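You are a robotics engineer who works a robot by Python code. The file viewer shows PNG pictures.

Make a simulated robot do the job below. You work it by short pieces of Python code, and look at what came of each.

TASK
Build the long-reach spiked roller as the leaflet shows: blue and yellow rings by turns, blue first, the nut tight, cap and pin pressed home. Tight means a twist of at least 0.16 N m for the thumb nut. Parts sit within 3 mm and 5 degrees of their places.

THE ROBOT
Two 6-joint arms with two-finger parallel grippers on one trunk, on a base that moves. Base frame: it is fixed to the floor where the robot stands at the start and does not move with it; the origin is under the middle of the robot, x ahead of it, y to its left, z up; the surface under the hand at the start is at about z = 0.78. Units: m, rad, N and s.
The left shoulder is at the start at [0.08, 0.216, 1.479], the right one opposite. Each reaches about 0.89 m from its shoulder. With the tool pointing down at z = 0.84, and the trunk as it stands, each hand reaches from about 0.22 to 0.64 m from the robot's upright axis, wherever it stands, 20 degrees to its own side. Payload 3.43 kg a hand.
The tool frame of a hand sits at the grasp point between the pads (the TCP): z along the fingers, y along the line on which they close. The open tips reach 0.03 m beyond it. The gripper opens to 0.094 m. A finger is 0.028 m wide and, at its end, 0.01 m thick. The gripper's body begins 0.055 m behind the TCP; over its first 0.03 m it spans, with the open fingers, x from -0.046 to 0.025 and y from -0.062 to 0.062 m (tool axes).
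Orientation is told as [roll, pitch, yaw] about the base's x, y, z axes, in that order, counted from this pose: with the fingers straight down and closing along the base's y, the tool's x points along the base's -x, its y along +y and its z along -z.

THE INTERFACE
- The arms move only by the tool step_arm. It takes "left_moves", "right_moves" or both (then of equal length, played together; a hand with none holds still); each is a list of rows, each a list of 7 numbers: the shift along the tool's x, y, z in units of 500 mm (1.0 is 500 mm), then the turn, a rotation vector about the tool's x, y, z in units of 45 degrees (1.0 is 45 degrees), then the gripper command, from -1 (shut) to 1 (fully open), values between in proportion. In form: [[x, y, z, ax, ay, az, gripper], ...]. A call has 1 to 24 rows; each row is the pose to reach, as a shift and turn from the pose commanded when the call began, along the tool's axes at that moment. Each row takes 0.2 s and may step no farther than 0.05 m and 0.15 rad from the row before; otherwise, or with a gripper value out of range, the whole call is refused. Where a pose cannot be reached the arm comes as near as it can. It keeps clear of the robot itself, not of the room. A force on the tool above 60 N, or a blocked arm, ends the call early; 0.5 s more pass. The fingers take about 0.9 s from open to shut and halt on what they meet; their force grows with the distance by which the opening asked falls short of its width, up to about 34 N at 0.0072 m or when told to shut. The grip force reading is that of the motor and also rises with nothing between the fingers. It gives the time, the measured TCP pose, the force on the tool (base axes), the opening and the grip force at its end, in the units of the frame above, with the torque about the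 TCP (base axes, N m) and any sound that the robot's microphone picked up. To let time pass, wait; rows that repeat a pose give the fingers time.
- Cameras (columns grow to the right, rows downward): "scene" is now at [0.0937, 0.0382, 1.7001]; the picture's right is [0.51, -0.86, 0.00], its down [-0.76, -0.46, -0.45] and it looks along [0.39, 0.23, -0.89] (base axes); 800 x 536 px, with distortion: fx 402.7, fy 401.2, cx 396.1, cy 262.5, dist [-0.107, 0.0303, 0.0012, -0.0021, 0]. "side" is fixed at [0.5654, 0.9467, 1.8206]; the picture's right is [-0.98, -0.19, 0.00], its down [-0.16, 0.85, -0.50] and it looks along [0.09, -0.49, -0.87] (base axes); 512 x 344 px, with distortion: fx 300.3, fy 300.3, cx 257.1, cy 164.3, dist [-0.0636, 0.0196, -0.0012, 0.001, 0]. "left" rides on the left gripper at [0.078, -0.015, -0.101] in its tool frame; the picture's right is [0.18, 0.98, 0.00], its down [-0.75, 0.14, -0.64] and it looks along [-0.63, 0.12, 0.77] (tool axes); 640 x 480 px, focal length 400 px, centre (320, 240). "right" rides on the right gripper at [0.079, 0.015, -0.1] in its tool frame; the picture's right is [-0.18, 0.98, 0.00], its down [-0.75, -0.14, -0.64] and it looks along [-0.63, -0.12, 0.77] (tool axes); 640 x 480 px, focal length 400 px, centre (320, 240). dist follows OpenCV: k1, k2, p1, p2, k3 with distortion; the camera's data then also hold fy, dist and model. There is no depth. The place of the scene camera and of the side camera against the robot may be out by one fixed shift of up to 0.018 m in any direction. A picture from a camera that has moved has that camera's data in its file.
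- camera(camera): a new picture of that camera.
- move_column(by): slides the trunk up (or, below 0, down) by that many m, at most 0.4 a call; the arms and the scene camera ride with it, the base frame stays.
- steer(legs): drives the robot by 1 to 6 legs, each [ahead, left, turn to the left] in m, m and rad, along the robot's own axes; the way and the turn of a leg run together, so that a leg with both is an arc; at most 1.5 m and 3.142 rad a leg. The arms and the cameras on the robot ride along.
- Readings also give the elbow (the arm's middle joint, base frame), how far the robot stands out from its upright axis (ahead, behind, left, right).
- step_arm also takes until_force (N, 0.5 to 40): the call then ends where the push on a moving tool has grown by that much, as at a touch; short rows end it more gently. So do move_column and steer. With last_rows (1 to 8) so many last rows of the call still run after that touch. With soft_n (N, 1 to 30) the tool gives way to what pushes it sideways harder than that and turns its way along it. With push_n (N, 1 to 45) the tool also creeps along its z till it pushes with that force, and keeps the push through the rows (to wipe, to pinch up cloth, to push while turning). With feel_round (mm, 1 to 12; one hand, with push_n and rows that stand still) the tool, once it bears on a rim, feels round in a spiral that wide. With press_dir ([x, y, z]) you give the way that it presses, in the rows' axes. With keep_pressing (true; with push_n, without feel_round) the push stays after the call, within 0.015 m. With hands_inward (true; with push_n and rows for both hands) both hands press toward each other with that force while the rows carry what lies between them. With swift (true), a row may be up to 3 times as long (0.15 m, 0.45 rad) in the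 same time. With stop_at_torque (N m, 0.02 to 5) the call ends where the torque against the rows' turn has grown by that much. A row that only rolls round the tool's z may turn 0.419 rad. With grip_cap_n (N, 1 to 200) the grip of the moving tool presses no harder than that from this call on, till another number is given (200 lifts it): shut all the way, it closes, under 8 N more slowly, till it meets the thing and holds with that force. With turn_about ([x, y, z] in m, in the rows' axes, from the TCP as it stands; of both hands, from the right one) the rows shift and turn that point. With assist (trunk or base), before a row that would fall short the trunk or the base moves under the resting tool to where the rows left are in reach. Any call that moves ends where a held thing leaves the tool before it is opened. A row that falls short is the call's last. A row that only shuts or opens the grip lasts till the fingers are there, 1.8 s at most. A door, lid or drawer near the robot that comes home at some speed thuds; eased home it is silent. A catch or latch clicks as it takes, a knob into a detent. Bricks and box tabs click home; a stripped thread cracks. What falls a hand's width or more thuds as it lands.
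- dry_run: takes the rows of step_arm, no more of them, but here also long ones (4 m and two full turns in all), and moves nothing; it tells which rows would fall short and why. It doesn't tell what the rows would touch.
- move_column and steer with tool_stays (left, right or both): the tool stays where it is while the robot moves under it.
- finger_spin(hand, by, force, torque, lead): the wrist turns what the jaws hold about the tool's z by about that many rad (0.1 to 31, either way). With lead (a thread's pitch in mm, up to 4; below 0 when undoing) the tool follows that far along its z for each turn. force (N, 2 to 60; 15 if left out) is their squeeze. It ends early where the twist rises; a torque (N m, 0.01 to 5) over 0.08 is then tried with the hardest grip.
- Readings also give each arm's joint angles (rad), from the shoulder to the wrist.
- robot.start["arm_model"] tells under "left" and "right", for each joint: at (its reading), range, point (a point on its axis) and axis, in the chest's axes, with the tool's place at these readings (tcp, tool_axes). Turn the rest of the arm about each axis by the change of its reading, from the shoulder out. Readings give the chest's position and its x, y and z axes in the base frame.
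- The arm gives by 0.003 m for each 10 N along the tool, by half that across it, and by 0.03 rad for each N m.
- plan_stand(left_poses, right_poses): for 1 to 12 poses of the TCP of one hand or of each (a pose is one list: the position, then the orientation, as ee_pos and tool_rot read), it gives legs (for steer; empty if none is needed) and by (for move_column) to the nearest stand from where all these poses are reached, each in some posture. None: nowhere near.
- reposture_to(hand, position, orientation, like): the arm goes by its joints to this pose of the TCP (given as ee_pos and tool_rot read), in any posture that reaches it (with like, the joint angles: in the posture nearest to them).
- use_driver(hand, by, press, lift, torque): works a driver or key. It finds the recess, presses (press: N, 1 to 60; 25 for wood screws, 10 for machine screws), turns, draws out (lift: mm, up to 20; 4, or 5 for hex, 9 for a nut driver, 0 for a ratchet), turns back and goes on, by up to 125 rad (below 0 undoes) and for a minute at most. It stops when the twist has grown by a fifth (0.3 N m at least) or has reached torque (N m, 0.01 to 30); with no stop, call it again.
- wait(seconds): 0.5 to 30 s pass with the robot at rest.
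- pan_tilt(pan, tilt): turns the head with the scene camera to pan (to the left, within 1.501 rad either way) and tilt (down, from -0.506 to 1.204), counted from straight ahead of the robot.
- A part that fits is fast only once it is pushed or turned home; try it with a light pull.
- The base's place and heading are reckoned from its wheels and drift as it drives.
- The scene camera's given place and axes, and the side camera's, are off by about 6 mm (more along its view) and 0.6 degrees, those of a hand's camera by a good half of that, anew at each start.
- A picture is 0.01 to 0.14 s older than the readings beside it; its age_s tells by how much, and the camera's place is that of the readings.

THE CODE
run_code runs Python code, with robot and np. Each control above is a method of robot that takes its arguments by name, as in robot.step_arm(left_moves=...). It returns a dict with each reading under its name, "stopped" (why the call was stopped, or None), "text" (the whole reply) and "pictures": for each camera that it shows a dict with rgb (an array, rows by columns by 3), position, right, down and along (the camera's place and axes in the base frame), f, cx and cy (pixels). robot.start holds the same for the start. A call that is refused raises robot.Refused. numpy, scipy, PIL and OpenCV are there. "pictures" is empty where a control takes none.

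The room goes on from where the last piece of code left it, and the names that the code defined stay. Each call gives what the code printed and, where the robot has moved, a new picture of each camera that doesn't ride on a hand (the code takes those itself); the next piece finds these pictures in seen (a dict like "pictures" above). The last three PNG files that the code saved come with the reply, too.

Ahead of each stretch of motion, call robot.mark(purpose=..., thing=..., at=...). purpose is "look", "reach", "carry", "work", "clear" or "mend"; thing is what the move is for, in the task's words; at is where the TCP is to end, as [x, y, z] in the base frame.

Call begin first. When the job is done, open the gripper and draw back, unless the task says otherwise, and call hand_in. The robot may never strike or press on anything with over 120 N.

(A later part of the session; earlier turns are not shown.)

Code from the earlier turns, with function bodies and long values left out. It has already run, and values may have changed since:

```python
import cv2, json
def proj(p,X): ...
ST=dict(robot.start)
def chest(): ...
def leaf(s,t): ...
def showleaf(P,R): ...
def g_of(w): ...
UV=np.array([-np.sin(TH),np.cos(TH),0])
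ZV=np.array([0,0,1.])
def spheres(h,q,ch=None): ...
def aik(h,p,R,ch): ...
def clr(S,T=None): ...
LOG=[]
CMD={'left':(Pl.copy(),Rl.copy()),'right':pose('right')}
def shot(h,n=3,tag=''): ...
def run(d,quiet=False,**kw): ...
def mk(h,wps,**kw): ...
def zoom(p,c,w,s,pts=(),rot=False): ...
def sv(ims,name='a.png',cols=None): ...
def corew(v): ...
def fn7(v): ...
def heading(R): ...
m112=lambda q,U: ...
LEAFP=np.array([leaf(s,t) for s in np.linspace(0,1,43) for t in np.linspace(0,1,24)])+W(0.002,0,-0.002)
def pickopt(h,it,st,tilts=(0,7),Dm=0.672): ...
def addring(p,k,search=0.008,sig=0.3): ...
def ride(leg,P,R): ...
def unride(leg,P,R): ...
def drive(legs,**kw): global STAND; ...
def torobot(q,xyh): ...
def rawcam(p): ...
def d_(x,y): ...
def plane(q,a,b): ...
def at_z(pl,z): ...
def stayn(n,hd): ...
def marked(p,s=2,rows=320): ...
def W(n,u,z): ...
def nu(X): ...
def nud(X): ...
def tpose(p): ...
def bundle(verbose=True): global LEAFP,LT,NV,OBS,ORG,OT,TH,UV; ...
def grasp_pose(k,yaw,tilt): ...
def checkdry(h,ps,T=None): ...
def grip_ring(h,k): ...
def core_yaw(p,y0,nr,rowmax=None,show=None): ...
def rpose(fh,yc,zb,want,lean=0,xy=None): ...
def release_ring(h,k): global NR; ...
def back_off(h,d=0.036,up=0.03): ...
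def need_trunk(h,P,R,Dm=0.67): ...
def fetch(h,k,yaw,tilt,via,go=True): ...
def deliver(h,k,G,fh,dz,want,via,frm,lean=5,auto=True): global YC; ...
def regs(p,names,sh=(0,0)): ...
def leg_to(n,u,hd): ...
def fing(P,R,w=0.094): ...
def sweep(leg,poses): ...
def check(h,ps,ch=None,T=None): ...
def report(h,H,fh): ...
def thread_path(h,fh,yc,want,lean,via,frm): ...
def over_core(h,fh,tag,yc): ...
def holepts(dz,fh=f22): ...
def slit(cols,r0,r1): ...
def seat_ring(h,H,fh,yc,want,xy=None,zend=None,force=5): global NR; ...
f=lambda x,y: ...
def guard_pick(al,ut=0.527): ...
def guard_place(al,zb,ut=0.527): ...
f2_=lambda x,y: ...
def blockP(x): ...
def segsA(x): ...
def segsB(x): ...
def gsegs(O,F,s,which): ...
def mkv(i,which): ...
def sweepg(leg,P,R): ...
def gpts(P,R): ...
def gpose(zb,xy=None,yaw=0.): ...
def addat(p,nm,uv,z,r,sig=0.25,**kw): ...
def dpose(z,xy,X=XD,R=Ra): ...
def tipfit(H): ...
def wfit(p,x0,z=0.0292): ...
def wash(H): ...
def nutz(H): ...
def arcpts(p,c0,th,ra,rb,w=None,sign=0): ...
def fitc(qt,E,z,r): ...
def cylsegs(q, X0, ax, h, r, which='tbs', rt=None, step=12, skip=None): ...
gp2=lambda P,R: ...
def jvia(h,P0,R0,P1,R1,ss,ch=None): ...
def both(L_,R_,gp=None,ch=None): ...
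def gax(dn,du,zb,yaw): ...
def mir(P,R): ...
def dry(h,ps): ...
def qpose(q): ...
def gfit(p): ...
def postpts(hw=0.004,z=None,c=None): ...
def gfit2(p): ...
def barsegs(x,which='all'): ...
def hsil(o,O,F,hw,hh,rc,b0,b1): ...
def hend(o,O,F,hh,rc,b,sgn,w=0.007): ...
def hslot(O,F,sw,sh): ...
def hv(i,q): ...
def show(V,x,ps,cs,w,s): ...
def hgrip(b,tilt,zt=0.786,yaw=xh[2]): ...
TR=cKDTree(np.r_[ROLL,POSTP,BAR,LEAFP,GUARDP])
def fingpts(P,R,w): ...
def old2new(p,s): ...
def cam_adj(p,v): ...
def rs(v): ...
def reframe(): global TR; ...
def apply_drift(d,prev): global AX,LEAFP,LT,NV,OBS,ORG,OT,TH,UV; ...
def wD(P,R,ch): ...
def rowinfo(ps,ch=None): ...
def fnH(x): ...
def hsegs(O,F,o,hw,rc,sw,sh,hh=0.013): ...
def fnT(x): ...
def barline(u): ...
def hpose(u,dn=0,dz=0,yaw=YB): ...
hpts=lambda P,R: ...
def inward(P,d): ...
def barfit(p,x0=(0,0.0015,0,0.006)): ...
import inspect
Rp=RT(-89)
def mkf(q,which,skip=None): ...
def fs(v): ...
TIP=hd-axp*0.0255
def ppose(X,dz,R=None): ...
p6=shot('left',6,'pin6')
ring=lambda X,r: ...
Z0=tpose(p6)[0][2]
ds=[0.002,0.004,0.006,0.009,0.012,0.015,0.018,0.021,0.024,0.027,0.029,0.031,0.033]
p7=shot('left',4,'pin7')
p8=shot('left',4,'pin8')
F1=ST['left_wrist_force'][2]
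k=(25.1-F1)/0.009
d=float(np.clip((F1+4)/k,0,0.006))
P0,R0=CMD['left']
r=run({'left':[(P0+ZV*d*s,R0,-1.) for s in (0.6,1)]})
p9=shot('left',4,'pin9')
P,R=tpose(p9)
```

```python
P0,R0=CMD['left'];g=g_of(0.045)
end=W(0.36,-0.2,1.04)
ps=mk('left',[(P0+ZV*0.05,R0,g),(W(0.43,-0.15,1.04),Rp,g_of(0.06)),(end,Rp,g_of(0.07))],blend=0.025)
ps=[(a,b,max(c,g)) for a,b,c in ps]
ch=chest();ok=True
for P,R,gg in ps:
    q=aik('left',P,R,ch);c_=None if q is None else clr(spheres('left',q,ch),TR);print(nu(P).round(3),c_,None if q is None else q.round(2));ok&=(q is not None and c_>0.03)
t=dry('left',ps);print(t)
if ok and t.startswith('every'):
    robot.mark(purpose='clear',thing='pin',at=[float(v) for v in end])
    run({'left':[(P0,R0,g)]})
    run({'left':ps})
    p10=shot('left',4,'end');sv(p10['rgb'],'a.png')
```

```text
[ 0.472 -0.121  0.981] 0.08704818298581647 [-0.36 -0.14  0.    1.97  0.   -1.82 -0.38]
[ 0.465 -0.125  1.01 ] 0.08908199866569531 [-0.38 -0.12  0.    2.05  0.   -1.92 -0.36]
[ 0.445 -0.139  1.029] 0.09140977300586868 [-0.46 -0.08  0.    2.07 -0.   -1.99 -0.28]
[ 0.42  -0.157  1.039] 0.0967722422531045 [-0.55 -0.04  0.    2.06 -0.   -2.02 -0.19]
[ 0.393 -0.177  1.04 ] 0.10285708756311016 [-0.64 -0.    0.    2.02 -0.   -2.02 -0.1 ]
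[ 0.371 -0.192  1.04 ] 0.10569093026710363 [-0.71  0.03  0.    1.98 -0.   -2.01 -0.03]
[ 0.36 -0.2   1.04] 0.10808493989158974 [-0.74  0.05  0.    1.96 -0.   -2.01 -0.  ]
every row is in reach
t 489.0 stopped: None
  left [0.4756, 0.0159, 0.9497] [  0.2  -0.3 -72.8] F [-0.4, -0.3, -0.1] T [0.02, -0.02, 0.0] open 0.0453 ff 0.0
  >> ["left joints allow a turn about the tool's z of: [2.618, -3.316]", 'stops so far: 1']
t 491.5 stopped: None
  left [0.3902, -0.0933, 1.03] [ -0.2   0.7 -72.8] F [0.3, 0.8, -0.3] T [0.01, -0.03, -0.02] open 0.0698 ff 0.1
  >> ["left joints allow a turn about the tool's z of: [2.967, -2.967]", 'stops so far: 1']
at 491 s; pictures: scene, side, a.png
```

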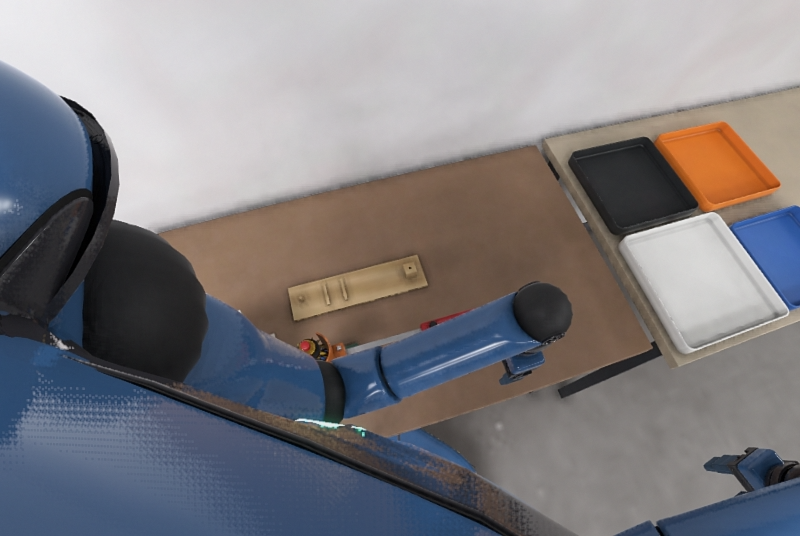

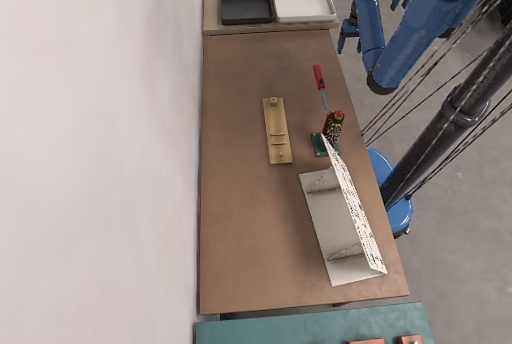

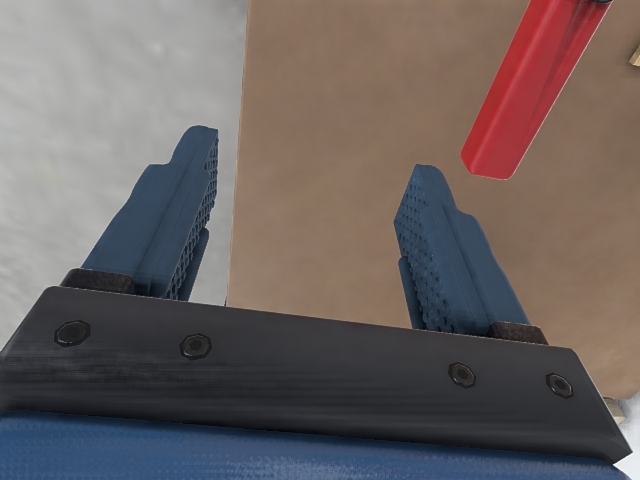

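```python
def av(c,n=8):
    ps=[robot.camera(camera=c)['pictures'][c] for _ in range(n)];q=dict(ps[0]);q['rgb']=np.mean([p['rgb'] for p in ps],0).round().astype(np.uint8);return q
sd=av('side');sc=av('scene')
sv([zoom(sd,(325,110),55,8),zoom(sc,(375,320),110,4)],'a.png')
print([ (i,p['tag']) for i,p in enumerate(LOG)][-45:])
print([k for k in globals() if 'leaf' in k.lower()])
```

```text
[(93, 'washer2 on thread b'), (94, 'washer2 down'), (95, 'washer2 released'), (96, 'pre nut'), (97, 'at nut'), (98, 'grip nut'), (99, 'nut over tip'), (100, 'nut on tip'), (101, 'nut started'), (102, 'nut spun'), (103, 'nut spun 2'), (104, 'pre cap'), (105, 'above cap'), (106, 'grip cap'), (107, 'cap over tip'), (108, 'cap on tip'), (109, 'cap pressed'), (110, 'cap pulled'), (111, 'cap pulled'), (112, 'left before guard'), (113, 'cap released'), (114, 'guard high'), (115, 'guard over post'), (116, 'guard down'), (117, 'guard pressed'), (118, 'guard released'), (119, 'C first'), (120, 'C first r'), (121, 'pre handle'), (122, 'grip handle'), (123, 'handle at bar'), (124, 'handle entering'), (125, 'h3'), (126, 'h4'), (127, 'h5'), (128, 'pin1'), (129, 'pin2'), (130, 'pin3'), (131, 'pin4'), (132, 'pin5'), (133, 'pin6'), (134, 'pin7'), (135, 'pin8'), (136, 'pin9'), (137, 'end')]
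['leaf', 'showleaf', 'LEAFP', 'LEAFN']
at 491 s; pictures: a.png
```

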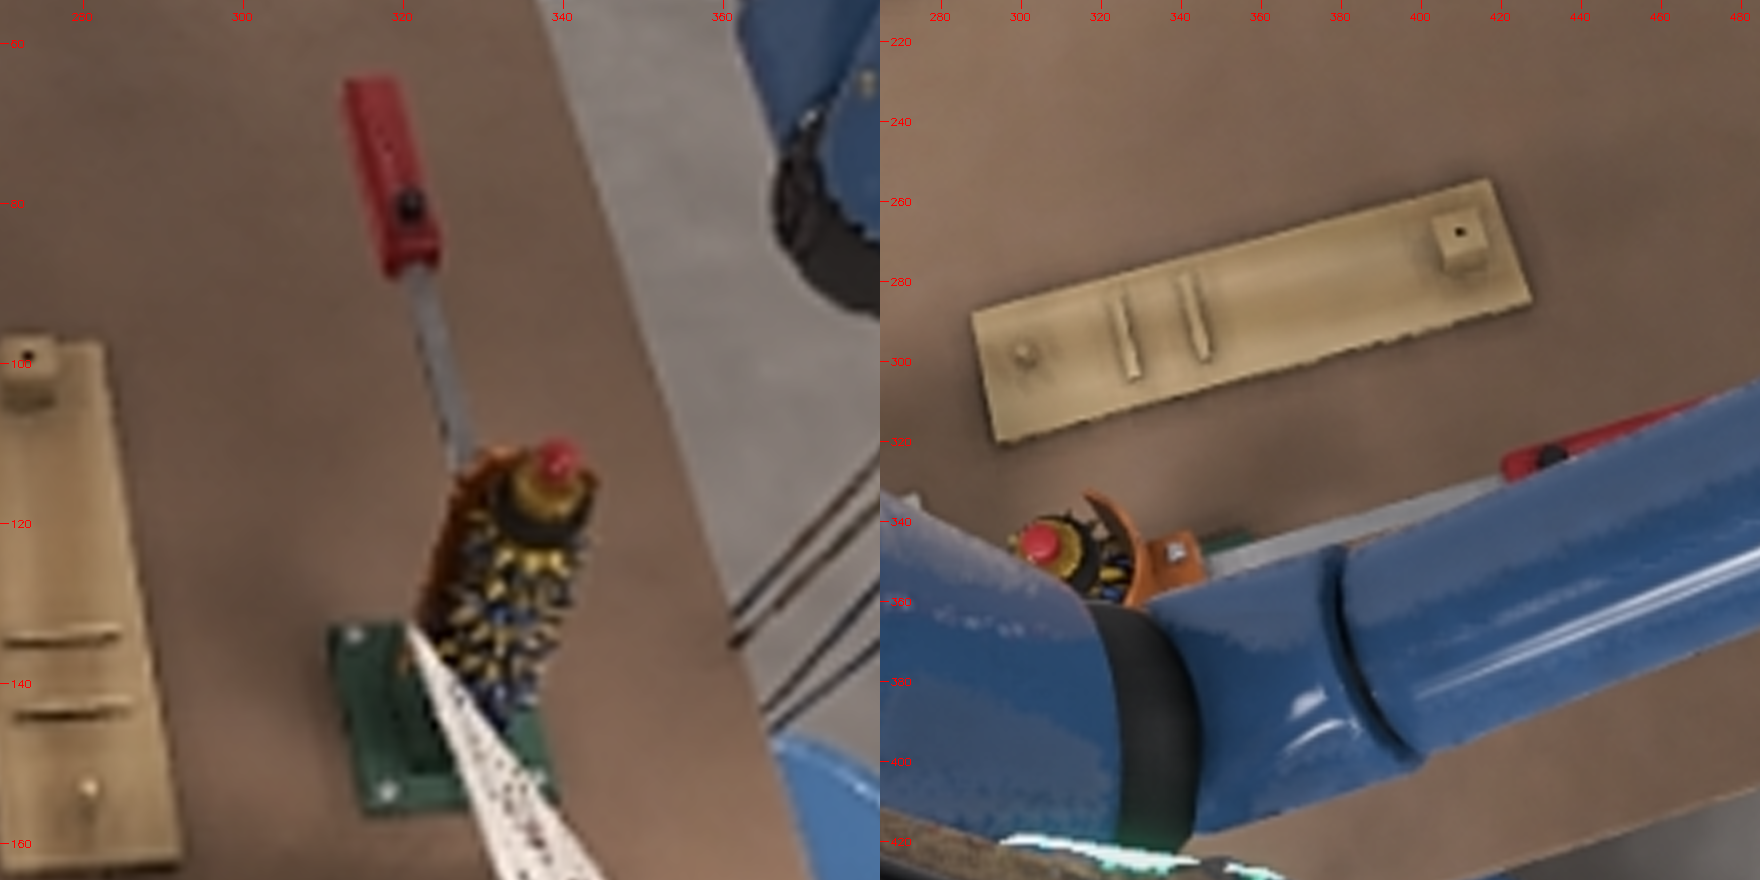

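```python
import glob,os
print(type(leaf));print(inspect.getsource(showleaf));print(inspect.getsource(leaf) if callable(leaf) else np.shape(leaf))
print(sorted(glob.glob('*.png')))
print([(i,p['tag']) for i,p in enumerate(LOG)][:20])
sv(LOG[118]['rgb'],'a.png')
```

```text
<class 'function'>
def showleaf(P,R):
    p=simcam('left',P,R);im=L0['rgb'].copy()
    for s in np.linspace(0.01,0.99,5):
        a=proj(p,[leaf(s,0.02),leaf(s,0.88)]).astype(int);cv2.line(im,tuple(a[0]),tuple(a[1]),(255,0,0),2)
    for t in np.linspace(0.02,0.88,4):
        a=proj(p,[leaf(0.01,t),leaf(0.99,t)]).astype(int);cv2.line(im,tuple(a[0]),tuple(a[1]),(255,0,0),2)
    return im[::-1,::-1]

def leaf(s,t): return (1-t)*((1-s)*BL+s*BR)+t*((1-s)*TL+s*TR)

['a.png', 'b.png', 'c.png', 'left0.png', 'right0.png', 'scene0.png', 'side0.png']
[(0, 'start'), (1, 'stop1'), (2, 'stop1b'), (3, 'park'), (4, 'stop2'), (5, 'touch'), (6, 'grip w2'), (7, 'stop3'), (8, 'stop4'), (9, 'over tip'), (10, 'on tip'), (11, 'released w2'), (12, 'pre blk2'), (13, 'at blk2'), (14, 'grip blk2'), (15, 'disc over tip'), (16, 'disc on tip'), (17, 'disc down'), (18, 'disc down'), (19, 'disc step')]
at 491 s; pictures: a.png
```

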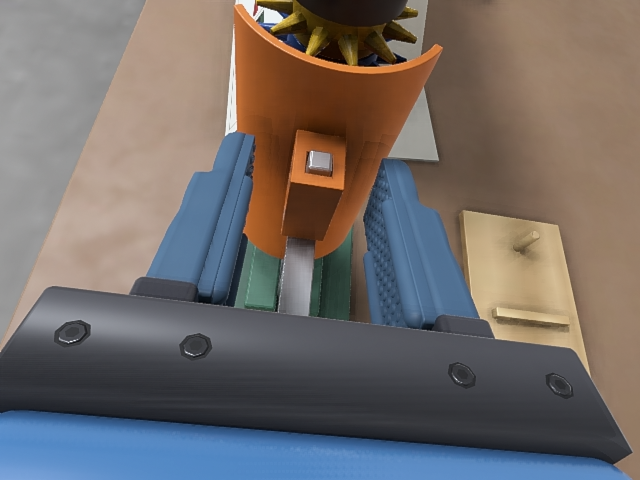

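```python
best=None
for i,p in enumerate(LOG[:12]):
    g_=cv2.cvtColor(p['rgb'],cv2.COLOR_RGB2GRAY);s_=((p['rgb'].min(2)>190)).mean();print(i,p['tag'],p['hand'],round(s_,3))
s0=robot.start['pictures']['scene']
sv([cv2.resize(LOG[1]['rgb'],None,fx=1.5,fy=1.5),cv2.resize(LOG[2]['rgb'],None,fx=1.5,fy=1.5)],'a.png')
U=proj(s0,np.array([leaf(0,0),leaf(1,0),leaf(1,1),leaf(0,1)]));print(U)
sv(cv2.resize(s0['rgb'],None,fx=2,fy=2,interpolation=cv2.INTER_CUBIC),'b.png')
```

```text
0 start right 0.013
1 stop1 right 0.022
2 stop1b right 0.023
3 park left 0.044
4 stop2 right 0.027
5 touch right 0.02
6 grip w2 right 0.019
7 stop3 right 0.038
8 stop4 right 0.045
9 over tip right 0.035
10 on tip right 0.0
11 released w2 right 0.029
Traceback (most recent call last):
  File "code209", line 6, in <module>
    U=proj(s0,np.array([leaf(0,0),leaf(1,0),leaf(1,1),leaf(0,1)]));print(U)
                        ~~~~^^^^^
  File "code5", line 3, in leaf
    def leaf(s,t): return (1-t)*((1-s)*BL+s*BR)+t*((1-s)*TL+s*TR)
                                                            ~^~~
TypeError: unsupported operand type(s) for *: 'int' and 'scipy.spatial._ckdtree.cKDTree'
at 491 s; pictures: a.png
```

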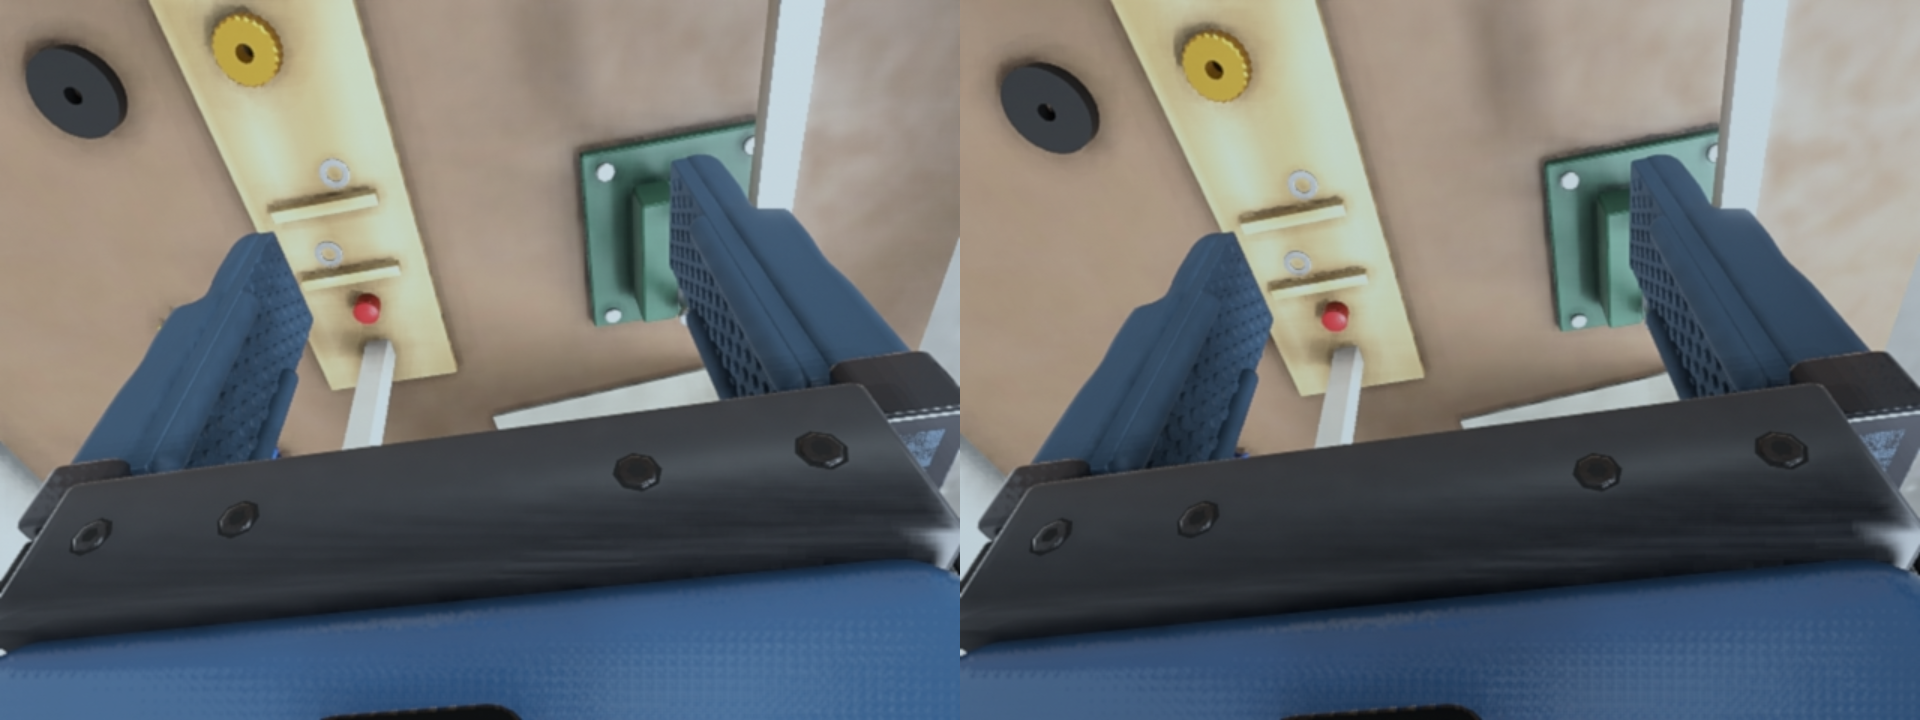

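```python
sv(cv2.resize(robot.start['pictures']['scene']['rgb'],None,fx=2,fy=2,interpolation=cv2.INTER_CUBIC),'b.png')
print(type(LEAFP),np.shape(LEAFP) if not isinstance(LEAFP,dict) else LEAFP.keys())
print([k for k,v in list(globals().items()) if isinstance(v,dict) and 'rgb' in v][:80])
```

```text
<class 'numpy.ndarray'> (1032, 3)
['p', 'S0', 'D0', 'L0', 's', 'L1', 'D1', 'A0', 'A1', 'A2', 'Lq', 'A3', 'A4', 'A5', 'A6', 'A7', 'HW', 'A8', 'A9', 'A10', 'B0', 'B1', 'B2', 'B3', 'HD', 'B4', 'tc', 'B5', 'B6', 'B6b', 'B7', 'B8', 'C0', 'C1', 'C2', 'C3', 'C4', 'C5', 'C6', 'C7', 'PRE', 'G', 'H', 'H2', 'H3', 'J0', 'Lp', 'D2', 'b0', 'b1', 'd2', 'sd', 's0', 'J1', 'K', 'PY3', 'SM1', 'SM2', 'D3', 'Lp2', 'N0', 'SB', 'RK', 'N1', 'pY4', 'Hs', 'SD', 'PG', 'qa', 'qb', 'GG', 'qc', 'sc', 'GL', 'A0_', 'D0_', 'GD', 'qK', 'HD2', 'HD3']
at 491 s; pictures: b.png
```

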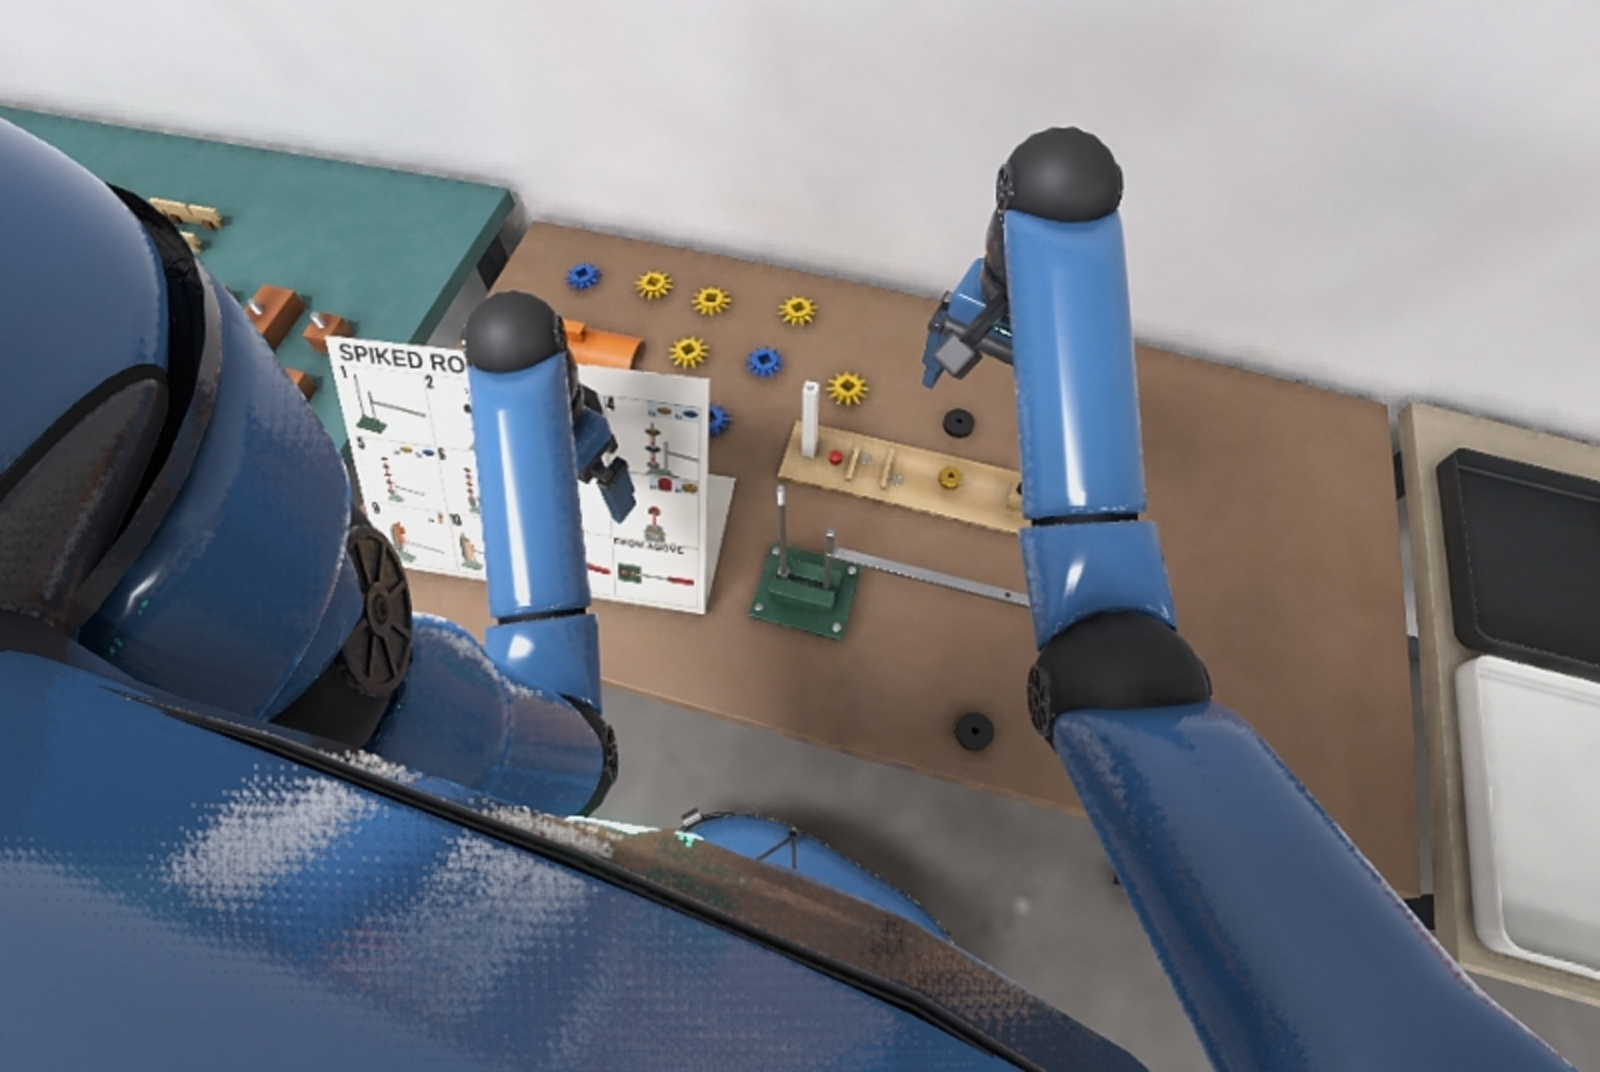

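Request:
hand_in()

```text
Handed in.
```

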